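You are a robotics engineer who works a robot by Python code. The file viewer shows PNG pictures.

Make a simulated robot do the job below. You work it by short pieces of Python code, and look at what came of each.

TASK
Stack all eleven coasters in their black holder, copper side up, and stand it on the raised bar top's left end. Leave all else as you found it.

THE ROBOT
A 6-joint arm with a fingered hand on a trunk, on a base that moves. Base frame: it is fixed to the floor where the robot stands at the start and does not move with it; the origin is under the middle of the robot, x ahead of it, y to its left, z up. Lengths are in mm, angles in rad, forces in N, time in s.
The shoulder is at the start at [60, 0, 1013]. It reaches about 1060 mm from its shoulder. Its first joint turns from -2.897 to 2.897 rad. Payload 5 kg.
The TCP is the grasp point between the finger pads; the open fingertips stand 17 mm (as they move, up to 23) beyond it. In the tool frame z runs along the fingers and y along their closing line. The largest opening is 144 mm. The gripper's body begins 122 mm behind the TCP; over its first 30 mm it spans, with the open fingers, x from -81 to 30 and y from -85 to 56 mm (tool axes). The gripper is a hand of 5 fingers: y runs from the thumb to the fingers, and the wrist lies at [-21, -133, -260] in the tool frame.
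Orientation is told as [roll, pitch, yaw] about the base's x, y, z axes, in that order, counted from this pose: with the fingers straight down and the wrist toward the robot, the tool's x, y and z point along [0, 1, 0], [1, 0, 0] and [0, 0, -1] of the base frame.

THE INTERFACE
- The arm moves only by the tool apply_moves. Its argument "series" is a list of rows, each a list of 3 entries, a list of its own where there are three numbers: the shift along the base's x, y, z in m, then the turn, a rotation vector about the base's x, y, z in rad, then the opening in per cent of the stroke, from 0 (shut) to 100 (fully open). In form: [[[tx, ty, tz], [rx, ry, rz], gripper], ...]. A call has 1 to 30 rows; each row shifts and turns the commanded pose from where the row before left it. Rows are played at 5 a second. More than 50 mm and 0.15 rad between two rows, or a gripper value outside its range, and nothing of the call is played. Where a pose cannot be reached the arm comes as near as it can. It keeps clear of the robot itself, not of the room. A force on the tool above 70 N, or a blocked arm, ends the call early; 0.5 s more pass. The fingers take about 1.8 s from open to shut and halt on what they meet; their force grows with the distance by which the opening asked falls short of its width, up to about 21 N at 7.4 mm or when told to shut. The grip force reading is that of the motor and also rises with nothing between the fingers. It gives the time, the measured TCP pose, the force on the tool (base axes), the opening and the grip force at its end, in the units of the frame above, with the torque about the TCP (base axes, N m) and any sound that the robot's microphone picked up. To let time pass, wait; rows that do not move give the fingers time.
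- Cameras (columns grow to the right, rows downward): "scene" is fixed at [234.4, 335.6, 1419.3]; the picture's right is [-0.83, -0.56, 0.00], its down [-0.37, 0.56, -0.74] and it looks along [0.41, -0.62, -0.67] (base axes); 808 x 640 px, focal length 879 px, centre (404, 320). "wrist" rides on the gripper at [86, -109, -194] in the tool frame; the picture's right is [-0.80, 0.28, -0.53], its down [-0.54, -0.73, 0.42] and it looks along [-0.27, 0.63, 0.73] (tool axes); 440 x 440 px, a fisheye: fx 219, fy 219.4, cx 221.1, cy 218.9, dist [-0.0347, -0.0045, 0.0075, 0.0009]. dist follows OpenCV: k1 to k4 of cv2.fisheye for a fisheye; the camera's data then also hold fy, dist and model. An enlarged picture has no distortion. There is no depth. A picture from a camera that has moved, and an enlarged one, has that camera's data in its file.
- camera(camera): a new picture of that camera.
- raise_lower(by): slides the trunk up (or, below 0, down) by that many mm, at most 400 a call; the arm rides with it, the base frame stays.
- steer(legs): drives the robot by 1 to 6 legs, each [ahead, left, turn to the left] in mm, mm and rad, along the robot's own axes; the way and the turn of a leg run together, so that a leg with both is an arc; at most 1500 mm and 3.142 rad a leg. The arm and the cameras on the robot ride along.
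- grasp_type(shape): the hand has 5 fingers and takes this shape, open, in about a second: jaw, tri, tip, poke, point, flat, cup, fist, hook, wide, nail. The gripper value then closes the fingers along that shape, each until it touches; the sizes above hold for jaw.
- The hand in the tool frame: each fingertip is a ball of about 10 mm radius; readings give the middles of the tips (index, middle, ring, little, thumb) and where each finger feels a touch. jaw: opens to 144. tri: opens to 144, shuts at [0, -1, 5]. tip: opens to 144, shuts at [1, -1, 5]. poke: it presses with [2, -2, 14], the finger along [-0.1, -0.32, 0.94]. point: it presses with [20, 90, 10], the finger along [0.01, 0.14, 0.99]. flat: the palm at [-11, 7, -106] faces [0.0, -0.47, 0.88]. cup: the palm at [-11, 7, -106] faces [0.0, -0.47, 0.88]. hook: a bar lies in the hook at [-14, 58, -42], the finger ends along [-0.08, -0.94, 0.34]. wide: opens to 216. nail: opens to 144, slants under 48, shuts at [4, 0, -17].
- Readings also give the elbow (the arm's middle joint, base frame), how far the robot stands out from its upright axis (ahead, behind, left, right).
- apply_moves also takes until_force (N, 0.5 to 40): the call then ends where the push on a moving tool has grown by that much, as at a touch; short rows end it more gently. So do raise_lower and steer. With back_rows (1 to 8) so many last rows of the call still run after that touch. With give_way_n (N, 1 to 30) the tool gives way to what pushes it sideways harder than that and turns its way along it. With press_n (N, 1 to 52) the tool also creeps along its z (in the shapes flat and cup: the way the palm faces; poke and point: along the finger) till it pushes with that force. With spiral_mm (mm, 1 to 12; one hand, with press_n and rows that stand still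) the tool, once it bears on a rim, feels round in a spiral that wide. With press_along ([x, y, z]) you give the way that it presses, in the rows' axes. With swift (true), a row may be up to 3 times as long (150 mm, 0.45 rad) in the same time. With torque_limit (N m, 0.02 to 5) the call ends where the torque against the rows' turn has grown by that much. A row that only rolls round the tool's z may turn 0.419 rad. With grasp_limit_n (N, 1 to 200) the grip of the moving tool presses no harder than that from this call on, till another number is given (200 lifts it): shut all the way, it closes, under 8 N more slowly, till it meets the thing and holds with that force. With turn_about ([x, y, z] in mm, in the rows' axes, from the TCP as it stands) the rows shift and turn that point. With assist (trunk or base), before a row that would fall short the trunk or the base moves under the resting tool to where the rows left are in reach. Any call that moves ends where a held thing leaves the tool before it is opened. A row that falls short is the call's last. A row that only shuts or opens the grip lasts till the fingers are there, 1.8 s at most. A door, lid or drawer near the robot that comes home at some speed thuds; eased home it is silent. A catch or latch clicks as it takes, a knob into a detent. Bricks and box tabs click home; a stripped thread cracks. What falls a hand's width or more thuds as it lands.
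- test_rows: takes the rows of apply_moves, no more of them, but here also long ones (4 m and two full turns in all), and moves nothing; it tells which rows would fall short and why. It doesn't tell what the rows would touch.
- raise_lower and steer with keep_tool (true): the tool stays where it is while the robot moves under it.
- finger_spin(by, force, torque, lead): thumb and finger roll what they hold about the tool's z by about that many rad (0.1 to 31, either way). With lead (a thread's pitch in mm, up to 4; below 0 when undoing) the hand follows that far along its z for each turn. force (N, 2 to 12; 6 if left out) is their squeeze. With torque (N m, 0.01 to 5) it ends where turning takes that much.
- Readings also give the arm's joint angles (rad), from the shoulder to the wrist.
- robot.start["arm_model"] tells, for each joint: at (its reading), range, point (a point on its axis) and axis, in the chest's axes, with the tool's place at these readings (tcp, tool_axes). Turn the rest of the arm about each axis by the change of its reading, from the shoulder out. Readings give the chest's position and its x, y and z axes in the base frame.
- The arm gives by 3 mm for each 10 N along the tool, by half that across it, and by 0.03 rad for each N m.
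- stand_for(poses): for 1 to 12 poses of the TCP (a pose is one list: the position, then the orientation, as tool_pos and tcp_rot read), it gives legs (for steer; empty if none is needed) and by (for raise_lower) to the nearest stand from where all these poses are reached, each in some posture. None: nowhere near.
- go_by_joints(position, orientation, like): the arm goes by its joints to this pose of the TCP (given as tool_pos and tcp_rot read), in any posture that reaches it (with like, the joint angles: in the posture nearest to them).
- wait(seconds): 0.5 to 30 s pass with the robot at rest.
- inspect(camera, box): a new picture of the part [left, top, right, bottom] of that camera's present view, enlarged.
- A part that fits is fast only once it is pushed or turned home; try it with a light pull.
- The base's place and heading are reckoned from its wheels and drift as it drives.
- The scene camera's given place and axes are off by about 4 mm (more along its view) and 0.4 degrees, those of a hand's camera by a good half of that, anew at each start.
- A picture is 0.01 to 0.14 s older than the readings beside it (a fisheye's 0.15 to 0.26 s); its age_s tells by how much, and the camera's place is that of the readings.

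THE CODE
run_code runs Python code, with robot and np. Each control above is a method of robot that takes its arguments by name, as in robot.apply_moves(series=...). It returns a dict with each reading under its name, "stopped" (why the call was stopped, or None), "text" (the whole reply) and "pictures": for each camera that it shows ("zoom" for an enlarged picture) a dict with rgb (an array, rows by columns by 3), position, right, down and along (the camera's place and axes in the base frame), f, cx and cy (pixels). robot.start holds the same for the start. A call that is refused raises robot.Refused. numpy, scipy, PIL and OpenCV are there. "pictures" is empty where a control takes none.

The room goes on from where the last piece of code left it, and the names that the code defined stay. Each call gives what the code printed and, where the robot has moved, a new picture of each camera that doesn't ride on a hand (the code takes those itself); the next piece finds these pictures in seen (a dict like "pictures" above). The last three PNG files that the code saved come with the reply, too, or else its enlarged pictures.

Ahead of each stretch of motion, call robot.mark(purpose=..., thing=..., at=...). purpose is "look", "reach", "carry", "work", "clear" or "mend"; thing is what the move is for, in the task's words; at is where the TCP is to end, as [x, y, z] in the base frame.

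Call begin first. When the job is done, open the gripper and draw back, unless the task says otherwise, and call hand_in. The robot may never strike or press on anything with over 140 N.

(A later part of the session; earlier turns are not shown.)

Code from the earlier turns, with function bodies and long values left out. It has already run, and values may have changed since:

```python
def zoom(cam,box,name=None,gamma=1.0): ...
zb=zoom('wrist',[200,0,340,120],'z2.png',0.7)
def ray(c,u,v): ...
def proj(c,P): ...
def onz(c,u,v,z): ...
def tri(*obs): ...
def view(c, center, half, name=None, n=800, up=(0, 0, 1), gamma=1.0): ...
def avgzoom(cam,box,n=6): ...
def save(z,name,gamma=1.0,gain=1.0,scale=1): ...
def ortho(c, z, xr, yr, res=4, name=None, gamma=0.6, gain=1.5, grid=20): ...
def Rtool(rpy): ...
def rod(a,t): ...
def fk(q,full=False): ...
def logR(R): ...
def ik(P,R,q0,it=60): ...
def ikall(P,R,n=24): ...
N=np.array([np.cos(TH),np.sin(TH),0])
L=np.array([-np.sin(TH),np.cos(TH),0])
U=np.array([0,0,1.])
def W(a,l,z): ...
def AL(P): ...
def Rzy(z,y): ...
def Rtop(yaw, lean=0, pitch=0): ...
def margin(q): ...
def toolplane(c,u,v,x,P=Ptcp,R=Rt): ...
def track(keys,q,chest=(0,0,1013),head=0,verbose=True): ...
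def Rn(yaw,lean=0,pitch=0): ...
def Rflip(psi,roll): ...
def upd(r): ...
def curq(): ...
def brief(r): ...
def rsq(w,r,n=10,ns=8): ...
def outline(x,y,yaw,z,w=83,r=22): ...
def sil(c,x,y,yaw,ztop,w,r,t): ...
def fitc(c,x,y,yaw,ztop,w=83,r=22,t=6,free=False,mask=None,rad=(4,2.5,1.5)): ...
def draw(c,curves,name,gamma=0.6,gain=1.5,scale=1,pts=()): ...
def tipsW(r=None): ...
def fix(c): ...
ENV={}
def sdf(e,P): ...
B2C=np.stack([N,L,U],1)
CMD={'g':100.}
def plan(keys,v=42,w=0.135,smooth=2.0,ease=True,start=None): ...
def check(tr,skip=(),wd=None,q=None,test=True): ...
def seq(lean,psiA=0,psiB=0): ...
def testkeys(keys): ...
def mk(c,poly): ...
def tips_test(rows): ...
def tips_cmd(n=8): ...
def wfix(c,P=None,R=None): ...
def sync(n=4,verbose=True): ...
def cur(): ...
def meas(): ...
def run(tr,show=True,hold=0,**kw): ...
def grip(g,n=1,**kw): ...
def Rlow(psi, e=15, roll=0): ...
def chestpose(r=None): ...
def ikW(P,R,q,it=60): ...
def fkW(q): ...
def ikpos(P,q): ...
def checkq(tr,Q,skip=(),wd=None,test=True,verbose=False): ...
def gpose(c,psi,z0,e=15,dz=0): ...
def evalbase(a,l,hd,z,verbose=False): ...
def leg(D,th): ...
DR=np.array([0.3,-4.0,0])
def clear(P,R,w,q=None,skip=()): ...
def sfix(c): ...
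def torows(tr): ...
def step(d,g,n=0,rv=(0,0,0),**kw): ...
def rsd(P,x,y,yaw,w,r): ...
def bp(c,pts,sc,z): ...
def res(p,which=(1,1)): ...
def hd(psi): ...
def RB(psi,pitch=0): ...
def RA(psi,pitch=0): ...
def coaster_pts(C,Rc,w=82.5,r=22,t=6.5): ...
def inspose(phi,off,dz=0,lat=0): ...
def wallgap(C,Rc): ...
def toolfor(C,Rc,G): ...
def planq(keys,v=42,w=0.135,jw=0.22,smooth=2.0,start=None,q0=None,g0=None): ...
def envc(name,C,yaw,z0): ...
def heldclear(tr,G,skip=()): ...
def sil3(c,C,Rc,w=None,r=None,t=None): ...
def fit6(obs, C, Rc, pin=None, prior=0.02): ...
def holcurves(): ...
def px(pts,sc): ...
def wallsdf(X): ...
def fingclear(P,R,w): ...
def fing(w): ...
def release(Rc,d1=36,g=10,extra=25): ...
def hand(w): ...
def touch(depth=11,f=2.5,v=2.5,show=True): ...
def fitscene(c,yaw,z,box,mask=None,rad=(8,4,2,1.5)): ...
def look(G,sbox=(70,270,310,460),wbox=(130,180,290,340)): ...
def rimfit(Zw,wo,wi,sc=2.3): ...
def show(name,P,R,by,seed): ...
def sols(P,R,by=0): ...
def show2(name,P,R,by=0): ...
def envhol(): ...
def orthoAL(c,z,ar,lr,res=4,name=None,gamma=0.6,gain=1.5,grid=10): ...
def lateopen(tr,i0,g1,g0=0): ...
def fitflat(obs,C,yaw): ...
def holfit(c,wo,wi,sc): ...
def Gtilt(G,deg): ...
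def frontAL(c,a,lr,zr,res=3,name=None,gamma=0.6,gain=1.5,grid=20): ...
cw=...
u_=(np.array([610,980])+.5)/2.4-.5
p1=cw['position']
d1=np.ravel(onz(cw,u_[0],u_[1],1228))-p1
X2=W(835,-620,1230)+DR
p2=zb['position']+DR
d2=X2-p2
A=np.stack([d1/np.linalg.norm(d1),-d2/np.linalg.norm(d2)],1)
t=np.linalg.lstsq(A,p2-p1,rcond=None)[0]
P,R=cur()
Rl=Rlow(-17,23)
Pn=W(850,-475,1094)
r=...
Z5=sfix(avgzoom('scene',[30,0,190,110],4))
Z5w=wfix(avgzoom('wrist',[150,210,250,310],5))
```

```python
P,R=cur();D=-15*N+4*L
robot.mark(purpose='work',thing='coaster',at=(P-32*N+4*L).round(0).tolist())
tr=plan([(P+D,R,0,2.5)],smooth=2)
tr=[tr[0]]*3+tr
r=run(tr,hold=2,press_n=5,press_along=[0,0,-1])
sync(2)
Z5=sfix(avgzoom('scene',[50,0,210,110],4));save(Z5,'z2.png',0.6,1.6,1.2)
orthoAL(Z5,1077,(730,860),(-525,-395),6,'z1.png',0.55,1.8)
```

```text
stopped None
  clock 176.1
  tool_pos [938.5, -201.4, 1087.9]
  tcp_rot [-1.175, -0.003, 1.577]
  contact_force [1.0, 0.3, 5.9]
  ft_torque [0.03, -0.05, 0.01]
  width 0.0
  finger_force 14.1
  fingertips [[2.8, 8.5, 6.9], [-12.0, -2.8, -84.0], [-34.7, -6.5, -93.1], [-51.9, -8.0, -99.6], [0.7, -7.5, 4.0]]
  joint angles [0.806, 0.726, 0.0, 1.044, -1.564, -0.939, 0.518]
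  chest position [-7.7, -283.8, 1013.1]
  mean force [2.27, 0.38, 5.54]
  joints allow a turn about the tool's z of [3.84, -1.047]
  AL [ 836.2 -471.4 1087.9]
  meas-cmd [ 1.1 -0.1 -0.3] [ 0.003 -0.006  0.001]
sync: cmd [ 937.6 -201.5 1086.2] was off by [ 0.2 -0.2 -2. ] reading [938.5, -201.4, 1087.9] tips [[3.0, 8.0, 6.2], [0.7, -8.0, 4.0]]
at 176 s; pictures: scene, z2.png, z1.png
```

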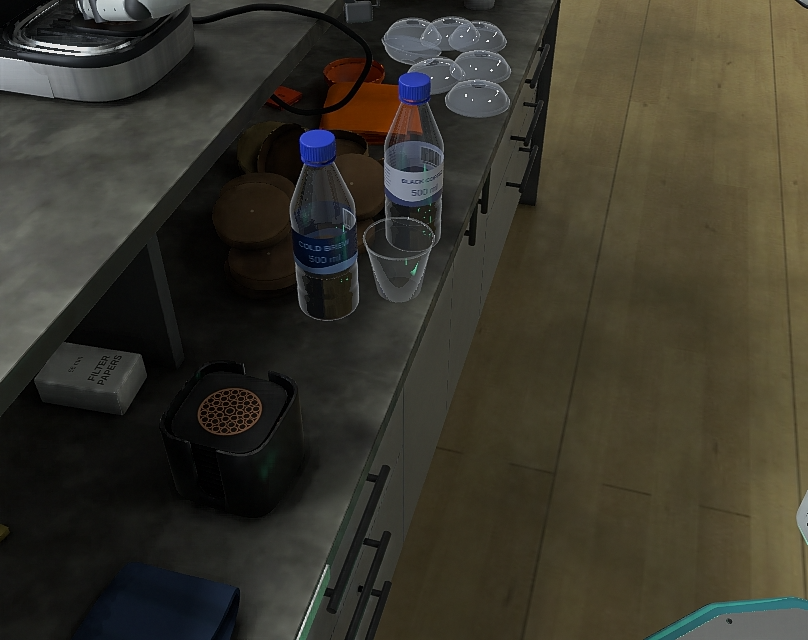

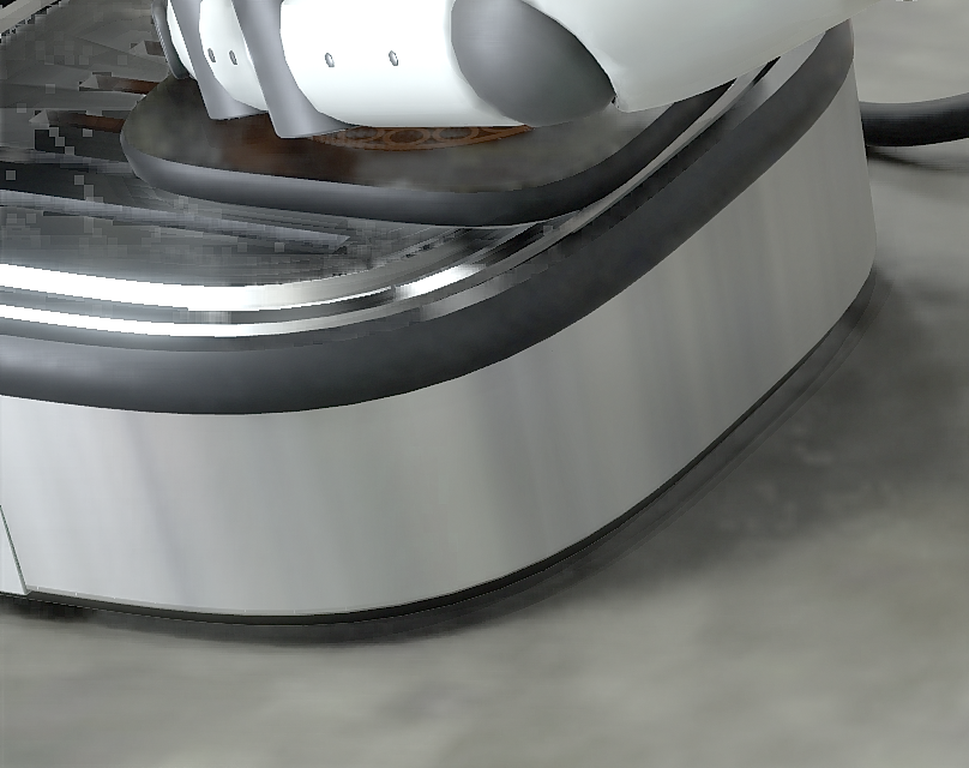

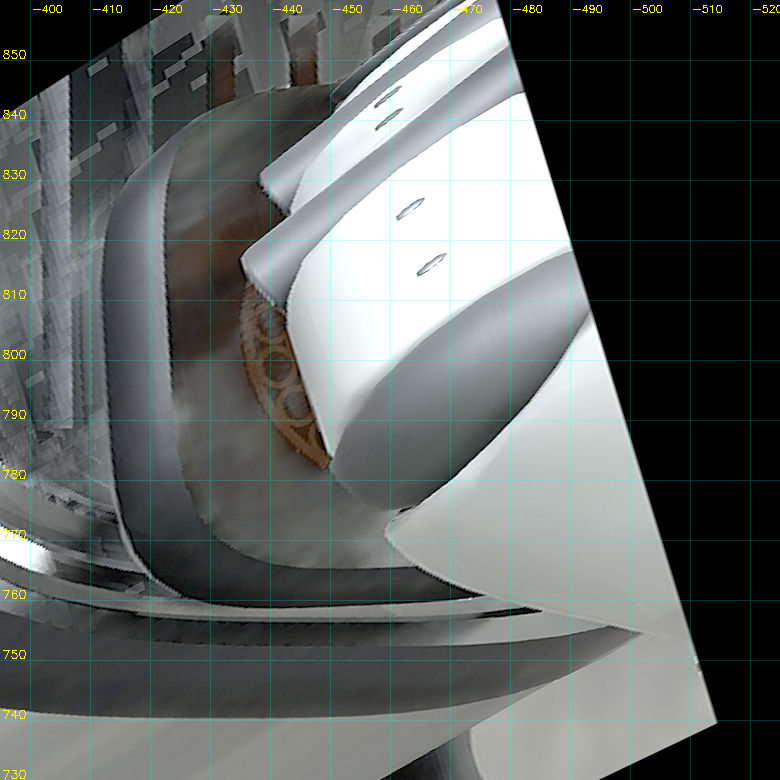

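```python
P,R=cur();Rs=Rlow(0,23);Ph=W(787,-475,1096)
envc('c5',W(805.5,-470,0),17.3,1070)
tr,Q=planq([dict(P=P+U*9-1*N,R=R,g=0,v=9),dict(P=W(806,-475,1098),R=Rlow(-7,23),g=25,v=12),dict(P=Ph,R=Rs,g=69,v=10)],w=0.08)
checkq(tr,Q)
print(sols(Ph-U*14,Rs),{k:d for k,d in clear(Ph-U*14,Rs,99).items() if d[0]<30})
robot.mark(purpose='mend',thing='coaster',at=(Ph-U*14).round(0).tolist())
r=run(tr,hold=3)
Z5=sfix(avgzoom('scene',[50,0,210,110],4));save(Z5,'z2.png',0.6,1.6,1.2)
Z5w=wfix(avgzoom('wrist',[130,180,280,330],5));print(AL(Z5w['position']))
frontAL(Z5w,791,(-555,-395),(1050,1130),7,'z3.png',0.5,2.2,grid=10)
```

```text
rows 10 rot 0.30 max step 10 mm 0.064 rad q_end [ 0.92  0.8   0.9  -1.45 -1.44  0.64] margin 0.86 min|q6| 0.94
 clear {'c5': (-3.4, 'ttip', 0), 'tray': (1.6, 'ttip', 0), 'group': (21.7, 'lPIP', 3), 'wand': (28.2, 'mPIP', 0), 'spout': (28.7, 'lDIP', 2), 'mhead': (33.4, 'palm', 2)}
 test: every row is in reach
[array([ 0.919,  0.805,  0.924, -1.443, -1.425,  0.605]), array([0.919, 0.806, 0.924, 0.883, 1.425, 2.931])] {'tray': (-2.6, 'ttip'), 'c5': (3.0, 'itip')}
  stopped None
  clock 179.0
  tool_pos [892.2, -220.1, 1094.7]
  tcp_rot [-1.166, -0.004, 1.872]
  contact_force [-0.5, 0.3, 0.1]
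  ft_torque [0.02, 0.04, 0.04]
  width 99.2
  finger_force 0.1
  fingertips [[0.5, 58.2, 6.0], [-11.8, -4.6, -67.4], [-35.5, -9.7, -77.5], [-51.8, -11.5, -88.7], [-0.3, -60.5, 4.3]]
  joint angles [0.92, 0.801, 0.0, 0.897, -1.449, -1.44, 0.646]
  chest position [-7.5, -284.0, 1013.1]
  mean force [-0.17, -0.03, -0.02]
  joints allow a turn about the tool's z of [3.84, -1.745]
  AL [ 786.4 -475.5 1094.7]
  meas-cmd [-0.4 -0.6 -1.3] [ 0.003  0.004 -0.001]
[ 575.  -584.5 1092.3]
at 179 s; pictures: scene, z2.png, z3.png
```

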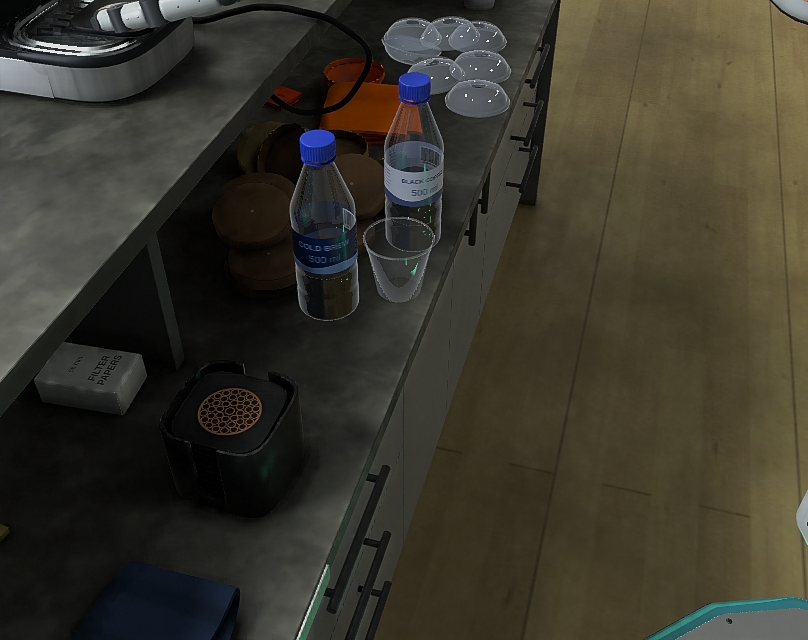

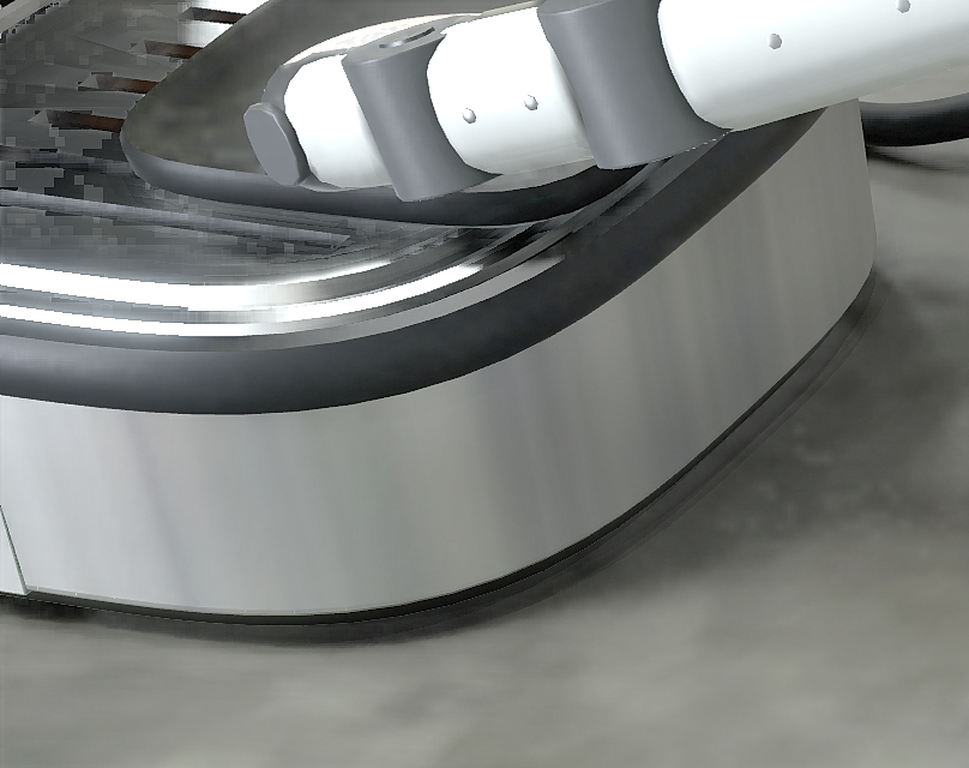

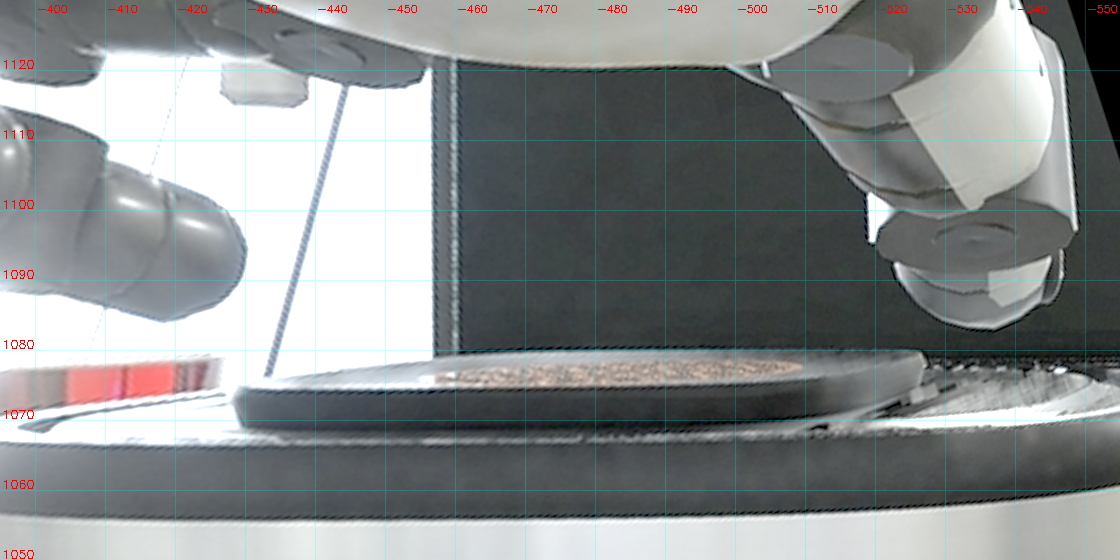

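```python
Rs=Rlow(0,23,-0.9);P,R=cur()
r=run(plan([(W(788.5,-475.8,1088),Rs,69,6)]),show=False)
r=touch(12,3)
print(r['ft_torque'],np.array(r['ft_torque'])@B2C)
Z5w=wfix(avgzoom('wrist',[130,180,280,330],5));print(AL(Z5w['position']))
frontAL(Z5w,793,(-555,-395),(1050,1130),7,'z3.png',0.5,2.2,grid=10)
Z5=sfix(avgzoom('scene',[50,0,210,110],4));save(Z5,'z2.png',0.6,1.6,1.2)
```

```text
sync: cmd [ 894.2 -219.8 1079.2] was off by [-0.1  0.   3.2] reading [894.1, -221.5, 1079.5] tips [[0.1, 59.9, 5.8], [0.1, -61.1, 4.1]]
touch: True cmd [ 894.2 -219.8 1079.2] meas [894.1, -221.5, 1079.5] F [0.8, 0.5, 2.2] [[7.7, 60.8, 8.7], None, None, None, [10.5, -60.6, 8.0]] [0.1, 60.2, 6.9] [-0.3, -60.5, 4.3]
[0.08, 0.0, -0.03] [ 0.076 -0.024 -0.03 ]
[ 576.5 -585.3 1077.3]
at 182 s; pictures: scene, z3.png, z2.png
```

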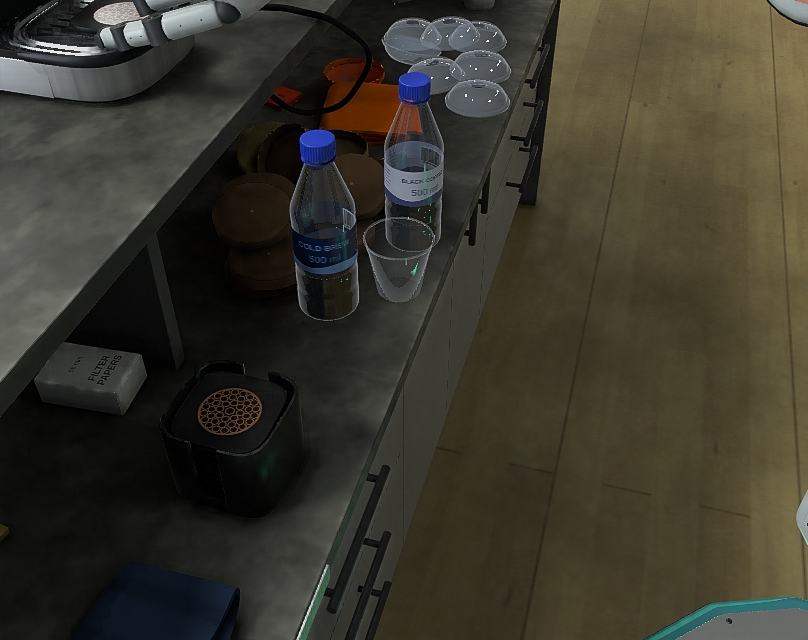

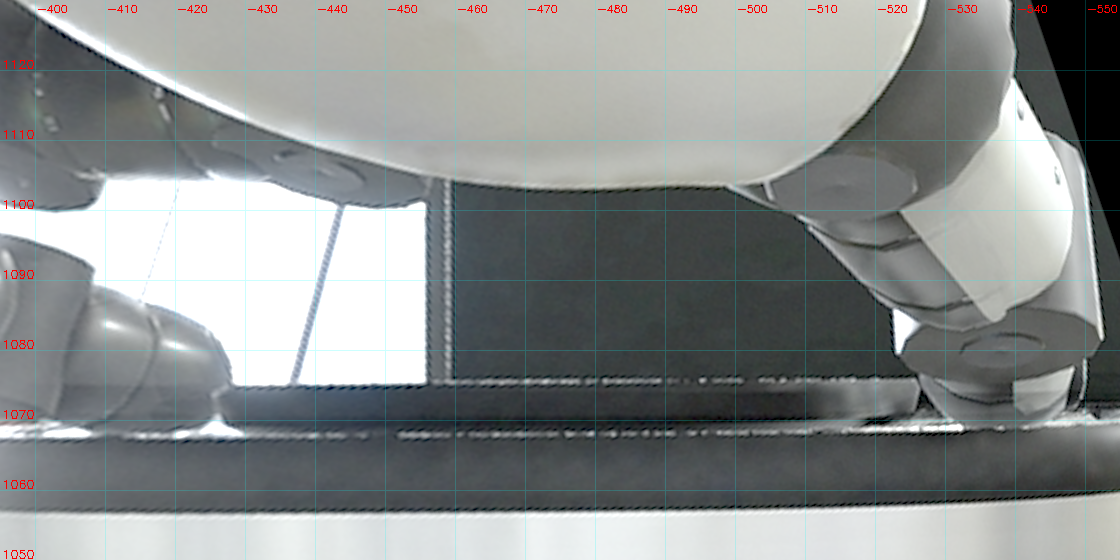

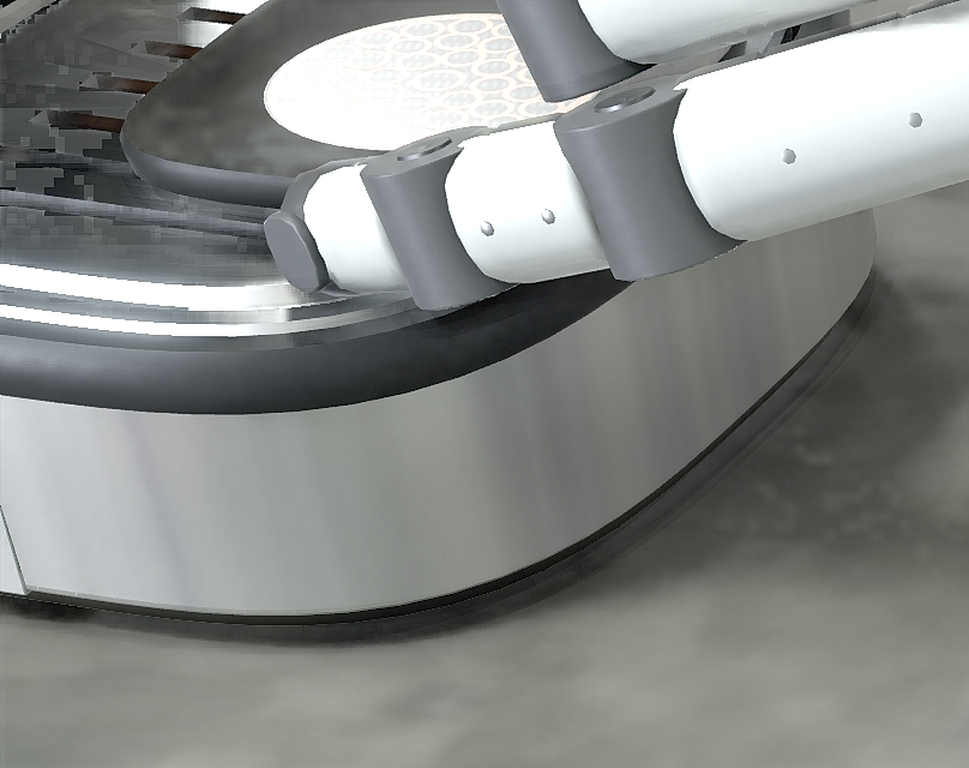

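```python
r=grip(0,1,grasp_limit_n=5,press_n=3,press_along=[0,0,-1]);brief(r);sync(2)
Z5w=wfix(avgzoom('wrist',[130,180,280,330],5));print(AL(Z5w['position']))
frontAL(Z5w,793,(-555,-395),(1050,1130),7,'z3.png',0.5,2.2,grid=10)
```

```text
stopped None
  clock 182.8
  tool_pos [893.8, -221.2, 1079.3]
  tcp_rot [-1.17, 0.015, 1.873]
  contact_force [0.1, 0.2, 2.4]
  ft_torque [0.08, 0.0, 0.0]
  width 86.5
  finger_force 0.1
  fingertips [[-0.7, 53.5, 4.7], [-11.8, -4.6, -67.4], [-35.5, -9.7, -77.5], [-51.8, -11.5, -88.7], [0.0, -54.1, 4.1]]
  joint angles [0.918, 0.806, 0.0, 0.923, -1.454, -1.419, 0.593]
  chest position [-7.7, -284.0, 1013.1]
  touch [[6.8, 53.5, 8.8], None, None, None, [8.3, -54.3, 7.9]]
  joints allow a turn about the tool's z of [3.84, -1.745]
  AL [ 787.6 -477.  1079.3]
sync: cmd [ 894.2 -220.6 1078.8] was off by [ 0.  -0.8 -0.5] reading [893.8, -221.2, 1079.3] tips [[0.0, 53.8, 4.8], [-0.0, -54.0, 4.2]]
[ 576.2 -586.1 1076.8]
at 183 s; pictures: scene, z3.png
```

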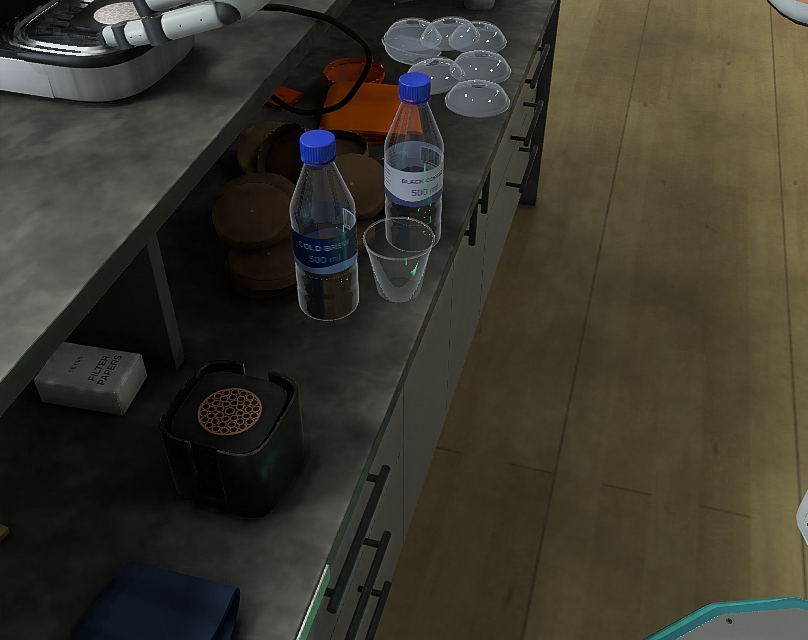

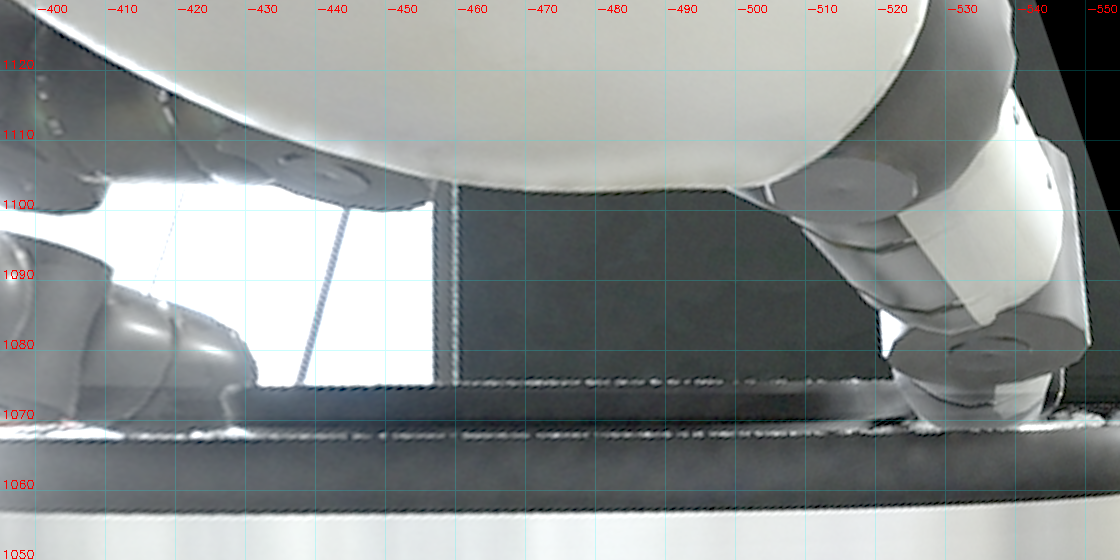

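```python
r=grip(0,5,press_n=3,press_along=[0,0,-1]);brief(r);sync(2)
Z5w=wfix(avgzoom('wrist',[130,180,280,330],5));print(AL(Z5w['position']))
frontAL(Z5w,793,(-555,-395),(1050,1130),7,'z3.png',0.5,2.2,grid=10)
```

```text
stopped None
  clock 184.3
  tool_pos [893.6, -221.4, 1079.0]
  tcp_rot [-1.17, 0.015, 1.873]
  contact_force [0.1, 1.1, 2.8]
  ft_torque [0.06, 0.04, 0.0]
  width 76.8
  finger_force 4.6
  fingertips [[-0.8, 47.7, 6.4], [-12.1, -5.1, -80.1], [-34.5, -8.8, -88.4], [-51.7, -9.4, -97.5], [-0.6, -50.3, 4.4]]
  joint angles [0.918, 0.806, 0.0, 0.925, -1.454, -1.419, 0.593]
  chest position [-7.7, -284.0, 1013.1]
  mean force [-0.43, 0.17, 2.67]
  touch [[2.0, 43.2, 7.8], None, None, None, [2.9, -41.9, 6.0]]
  joints allow a turn about the tool's z of [3.84, -1.745]
  AL [ 787.3 -477.1 1079. ]
sync: cmd [ 894.4 -220.6 1078.2] was off by [ 0.1  0.  -0.6] reading [893.6, -221.4, 1079.0] tips [[-0.9, 48.1, 5.8], [-0.7, -49.8, 4.1]]
[ 576.3 -586.1 1076.2]
at 184 s; pictures: scene, z3.png
```

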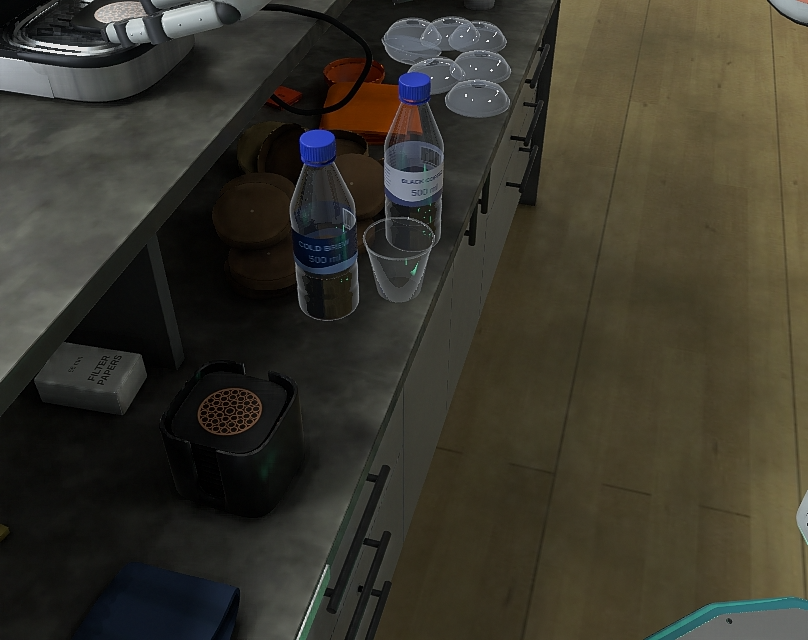

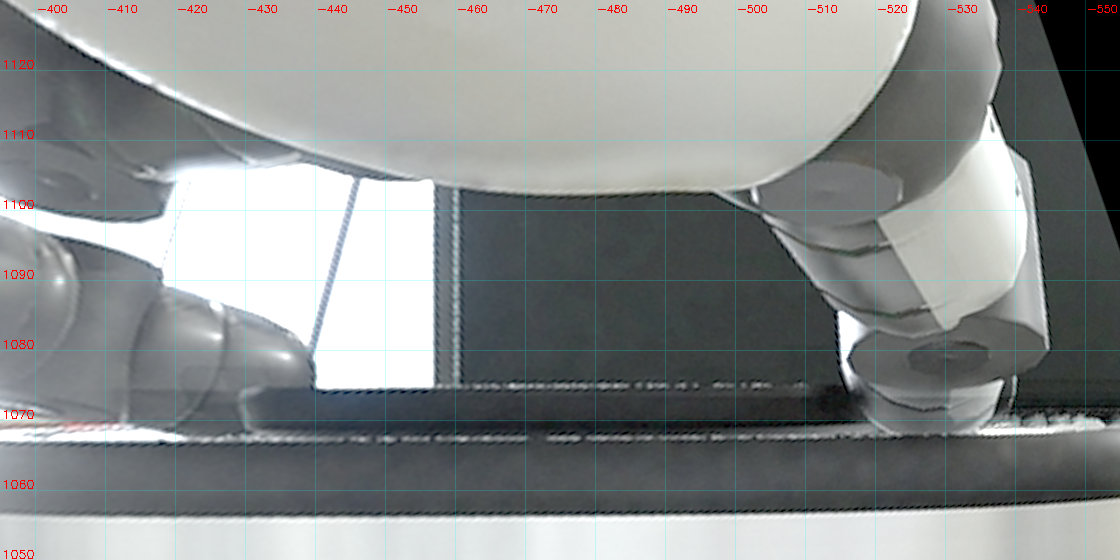

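```python
P,R=cur()
tr=[(P,R,0)]+[(P+U*z-N*a,R,0) for z,a in ((3.5,0),(6,1.5),(6,8),(6,16),(5.5,24),(4.5,29),(3.8,30.5))]
robot.mark(purpose='carry',thing='coaster',at=tr[-1][0].round(0).tolist())
r=run(tr,hold=1)
Z5=sfix(avgzoom('scene',[70,0,230,110],3));save(Z5,'z2.png',0.6,1.6,1.2)
orthoAL(Z5,1078,(715,845),(-525,-395),6,'z1.png',0.55,1.8)
Z5w=wfix(avgzoom('wrist',[130,180,280,330],3));print(AL(Z5w['position']))
frontAL(Z5w,763,(-555,-395),(1050,1130),7,'z3.png',0.5,2.2,grid=10)
```

```text
sync: cmd [ 865.  -231.2 1082.4] was off by [-0.2 -1.6  0.4] reading [865.9, -231.0, 1082.9] tips [[1.0, 20.0, 6.6], [0.2, -25.0, 4.1]]
  stopped stopped in row 8: the held thing left the tool; the commanded pose is now the measured one
  clock 186.4
  tool_pos [865.9, -231.0, 1082.9]
  tcp_rot [-1.168, 0.016, 1.873]
  contact_force [0.2, 0.6, 0.2]
  ft_torque [0.02, -0.01, 0.02]
  width 36.4
  finger_force 0.0
  fingertips [[0.8, 27.3, 6.2], [-12.0, -5.7, -67.5], [-35.6, -10.7, -78.7], [-50.9, -12.7, -87.9], [-0.2, -30.9, 3.6]]
  joint angles [0.942, 0.705, 0.0, 1.084, -1.433, -1.428, 0.531]
  chest position [-7.6, -284.1, 1013.1]
  joints allow a turn about the tool's z of [3.84, -1.745]
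  stopped in row 8 the held thing left the tool; the commanded pose is now the measured one
  AL [ 758.  -478.  1082.9]
  meas-cmd [0.9 0.2 0.6] [-0.001  0.001  0.   ]
[ 545.2 -587.6 1080.4]
at 187 s; pictures: scene, z2.png, z1.png, z3.png
```

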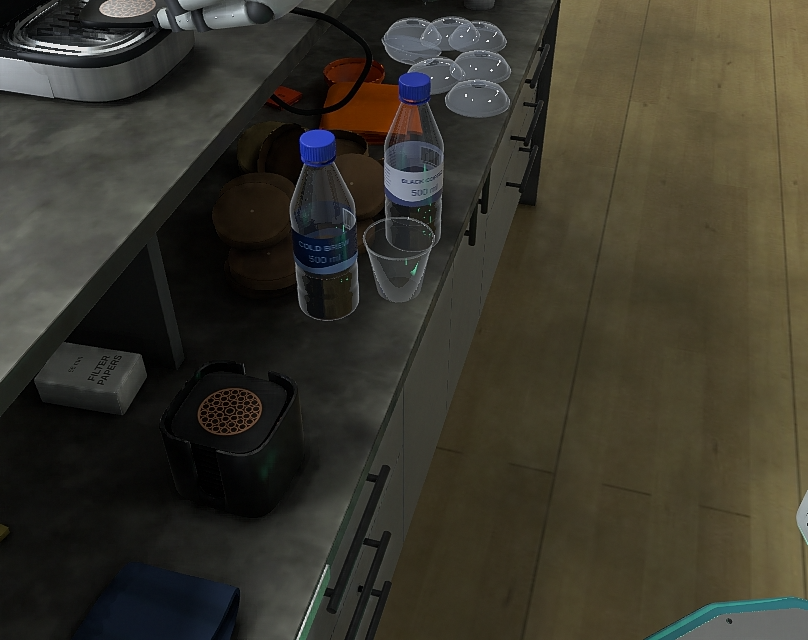

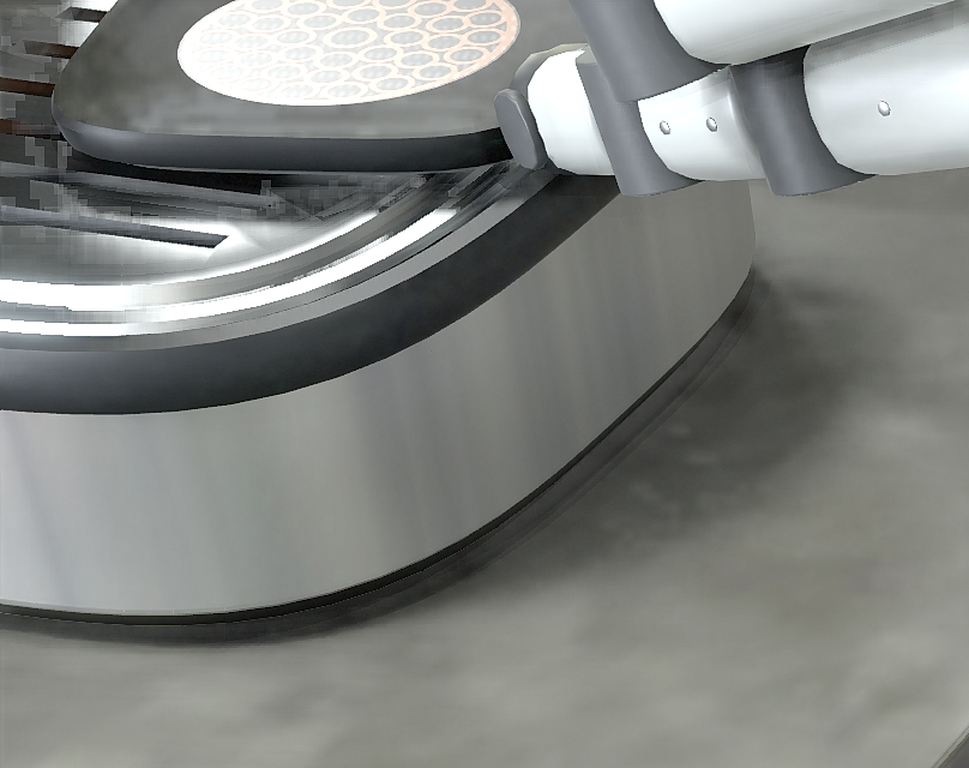

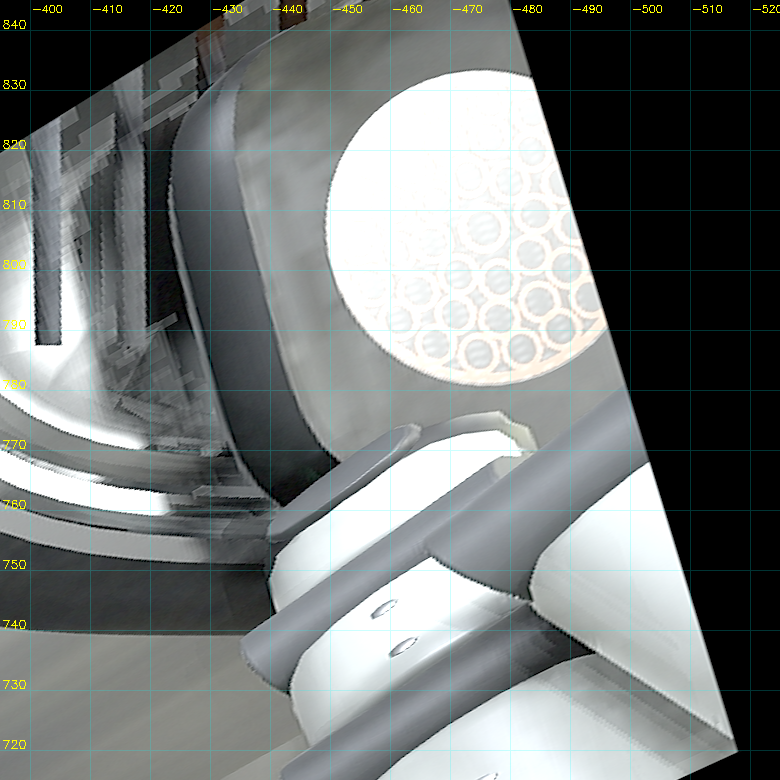

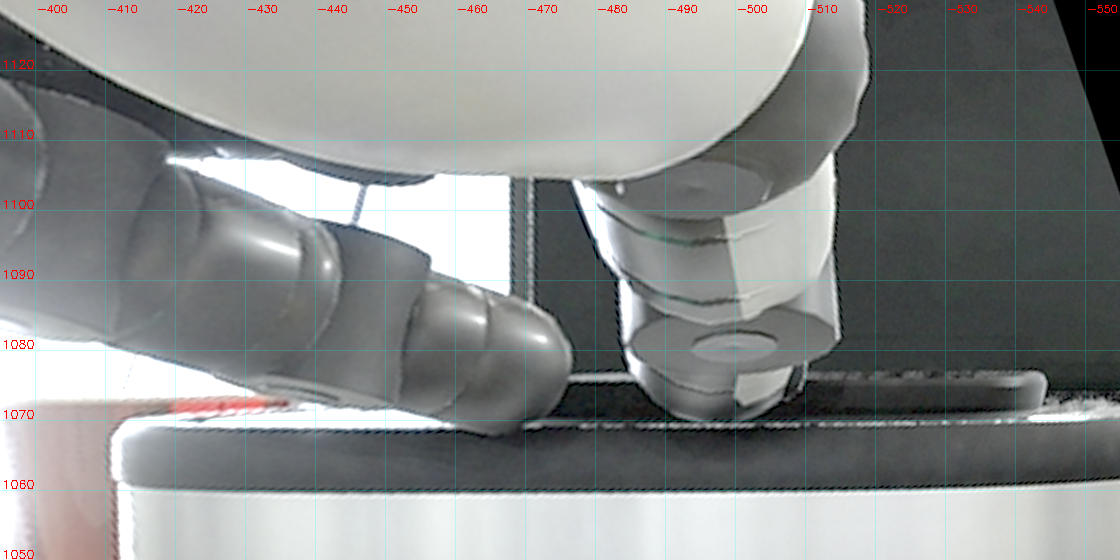

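```python
P,R=cur();CMD['g']=8
C5=W(809,-492,1076);psi=10
Rs=Rlow(psi,23,-0.9);d5=rod(U,np.radians(psi))@N
Ph=C5-(9+5)*d5;Ph[2]=1094
envc('c5',C5,17.3+12,1069.5)
tr,Q=planq([dict(P=P+U*11-2*N,R=R,g=8,v=8),dict(P=Ph-12*d5+U*2,R=Rs,g=60,v=10),dict(P=Ph,R=Rs,g=68,v=8)],w=0.08)
checkq(tr,Q)
print(sols(Ph-U*15,Rs),{k:d for k,d in clear(Ph-U*15,Rs,99).items() if d[0]<30})
if 'every row' in robot.test_rows(series=torows(tr))['text']:
    robot.mark(purpose='mend',thing='coaster',at=(Ph-U*15).round(0).tolist())
    r=run(tr,hold=3)
    Z5=sfix(avgzoom('scene',[70,0,230,110],4));save(Z5,'z2.png',0.6,1.6,1.2)
    orthoAL(Z5,1077,(735,865),(-535,-405),6,'z1.png',0.55,1.8)
    Z5w=wfix(avgzoom('wrist',[130,180,280,330],5));print(AL(Z5w['position']))
    P,R=cur();draw(Z5w,[coaster_pts(C5-U*3.25,rod(U,np.radians(29.3)))],'z3.png',0.5,2.2,2.3,pts=[(P+R@np.array(r['fingertips'][i]),9) for i in (0,4)])
```

```text
key 1 NOT REACHED [ 0.97  1.38  0.03 -1.31 -1.91  1.2 ]
  key 2 NOT REACHED [ 0.96  1.2   0.2  -1.35 -1.82  1.01]
rows 26 rot 0.47 max step 11 mm 0.040 rad q_end [ 0.96  1.2   0.2  -1.35 -1.82  1.01] margin 0.00 min|q6| 1.43
 clear {'tray': (-31.3, 'itip', 20), 'bar': (-22.9, 'ttip', 15), 'c5': (-5.6, 'ttip', 8)}
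 test: every row is in reach
[] {'tray': (-5.7, 'itip'), 'c5': (7.5, 'ttip')}
sync: cmd [ 893.7 -238.6 1074.1] was off by [ -2.1  -5.1 -15.1] reading [892.7, -236.7, 1087.1] tips [[-2.0, 50.9, 5.7], [2.2, -54.9, 5.2]]
  stopped stopped in row 16: the force on the tool passed its limit at 72 N (the readings are from after the stop); the commanded pose is now the measured one
  clock 191.8
  tool_pos [892.7, -236.7, 1087.1]
  tcp_rot [-1.164, -0.046, 2.042]
  contact_force [5.4, 2.4, 22.0]
  ft_torque [-1.06, -0.67, 0.26]
  width 85.4
  finger_force 0.1
  fingertips [[0.0, 51.1, 6.3], [-11.8, -5.2, -66.8], [-36.4, -9.2, -78.3], [-50.9, -12.7, -87.9], [-0.5, -55.3, 4.3]]
  joint angles [0.97, 1.201, 0.0, 0.222, -1.299, -1.834, 1.04]
  chest position [-8.2, -284.0, 1013.4]
  touch [None, None, None, None, [7.5, -55.1, 7.8]]
  joints allow a turn about the tool's z of [2.967, 0.0]
  stops so far 1, the hardest at 72 N
  stopped in row 16 the force on the tool passed its limit at 72 N (the readings are from after the stop); the commanded pose is now the measured one
  AL [ 781.9 -491.5 1087.1]
  meas-cmd [-1.   1.9 13. ] [0. 0. 0.]
[ 591.8 -636.9 1066.5]
at 192 s; hardest force stop 72 N; pictures: scene, z2.png, z1.png, z3.png
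```

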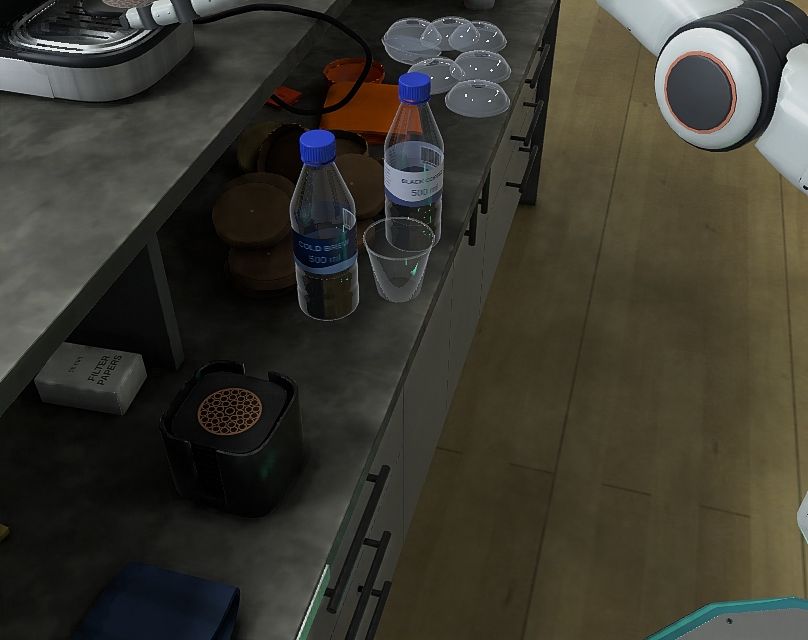

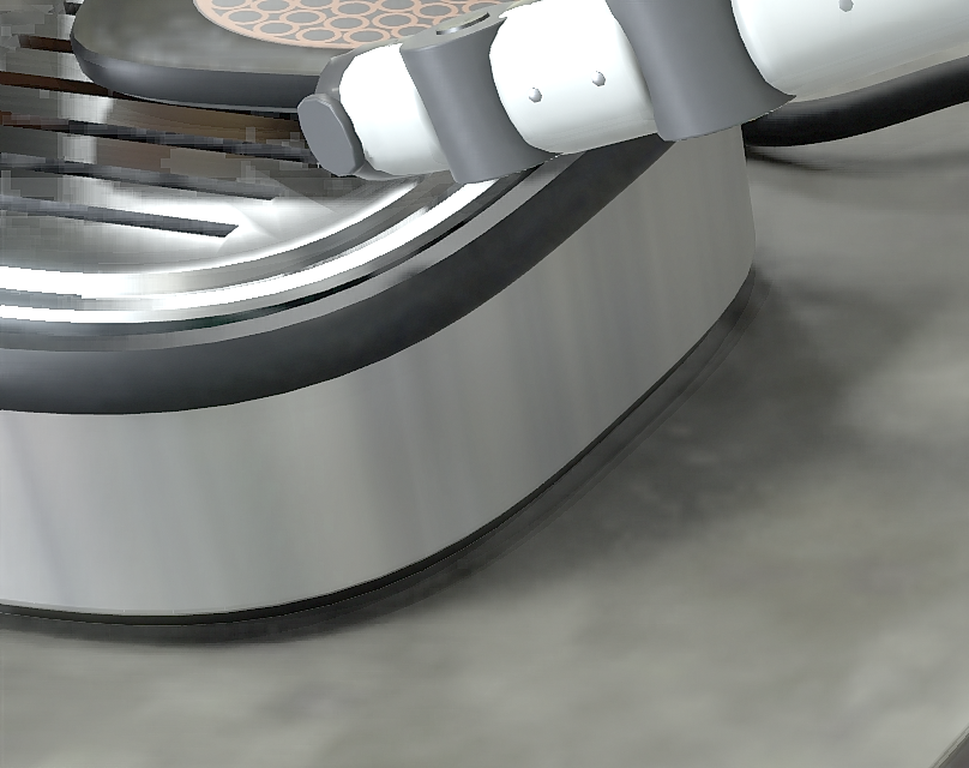

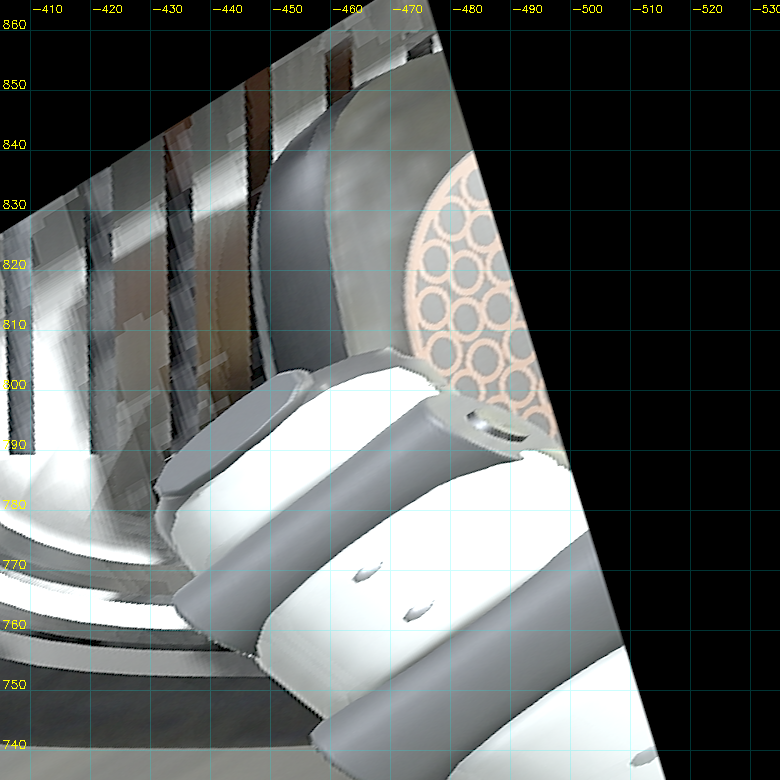

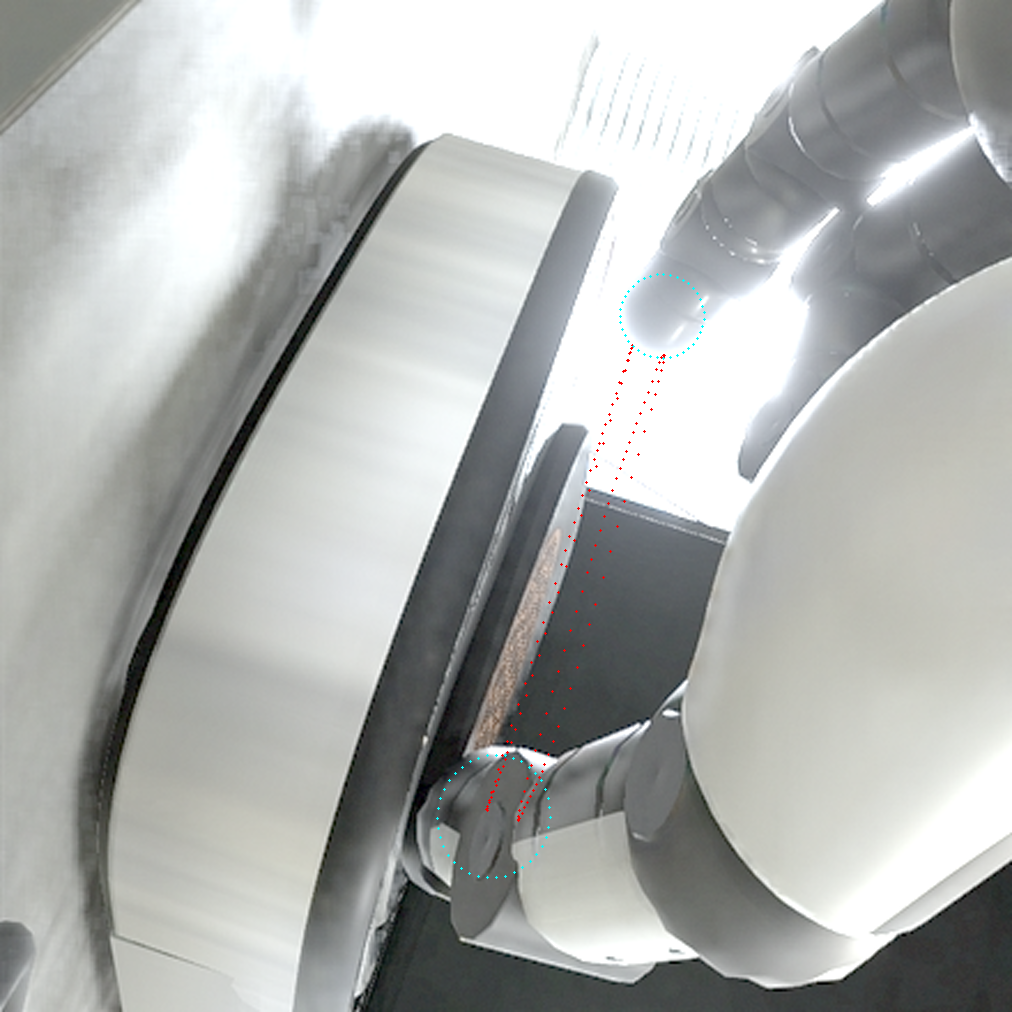

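```python
_planq0=planq
def planq(keys,**kw):
    import io,contextlib
    b=io.StringIO()
    with contextlib.redirect_stdout(b): out=_planq0(keys,**kw)
    if 'NOT REACHED' in b.getvalue(): raise RuntimeError(b.getvalue())
    return out
P,R=cur();Pm,Rm=meas();print(AL(P),AL(Pm),logR(R@Rm.T))
R2=Rlow(3,23,-0.9)
tr=plan([(P+U*16,R,60,8),(W(772,-493,1097),R2,60,6)],w=0.05)
print([AL(t[0]).tolist() for t in tr]);t_=robot.test_rows(series=torows(tr))['text'].split('\n')[0];print(t_)
assert 'every row' in t_ and min(t[0][2] for t in tr)>=P[2]-0.01
robot.mark(purpose='mend',thing='coaster',at=tr[-1][0].round(0).tolist())
r=run(tr,hold=3);sync(2)
Z5=sfix(avgzoom('scene',[70,0,230,110],4));save(Z5,'z2.png',0.6,1.6,1.2)
orthoAL(Z5,1077,(735,865),(-535,-405),6,'z1.png',0.55,1.8)
Z5w=wfix(avgzoom('wrist',[130,180,280,330],5));print(AL(Z5w['position']))
orthoAL(Z5w,1076,(735,885),(-580,-420),5,'z3.png',0.55,1.8)
```

```text
[ 782.3 -493.5 1074.1] [ 781.9 -491.5 1087.1] [0. 0. 0.]
[[782.3, -493.5, 1074.1], [782.3, -493.5, 1076.0], [782.3, -493.5, 1081.5], [781.6, -493.5, 1088.1], [779.3, -493.4, 1092.1], [775.6, -493.2, 1094.6], [772.9, -493.0, 1096.4], [772.0, -493.0, 1097.0]]
every row is in reach
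  stopped None
  clock 194.1
  tool_pos [881.9, -240.9, 1098.6]
  tcp_rot [-1.15, -0.025, 1.915]
  contact_force [-0.7, 0.1, -1.4]
  ft_torque [0.02, -0.01, -0.02]
  width 87.0
  finger_force 0.2
  fingertips [[-0.3, 52.3, 6.1], [-11.8, -5.2, -66.8], [-34.8, -10.3, -78.0], [-50.9, -12.7, -87.9], [-0.5, -55.3, 4.3]]
  joint angles [0.962, 0.846, 0.0, 0.808, -1.415, -1.567, 0.738]
  chest position [-7.6, -283.0, 1012.3]
  mean force [0.21, 0.33, -0.03]
  joints allow a turn about the tool's z of [3.142, -1.92]
  stops so far 1, the hardest at 72 N
  AL [ 770.4 -492.3 1098.6]
  meas-cmd [-1.8  0.2  1.6] [ 0.032  0.032 -0.01 ]
sync: cmd [ 883.6 -241.2 1097. ] was off by [-0.  -0.1  0. ] reading [881.9, -240.9, 1098.6] tips [[-2.2, 52.9, 5.7], [2.4, -55.2, 4.2]]
[ 566.  -613.6 1095.1]
at 194 s; pictures: scene, z2.png, z1.png, z3.png
```

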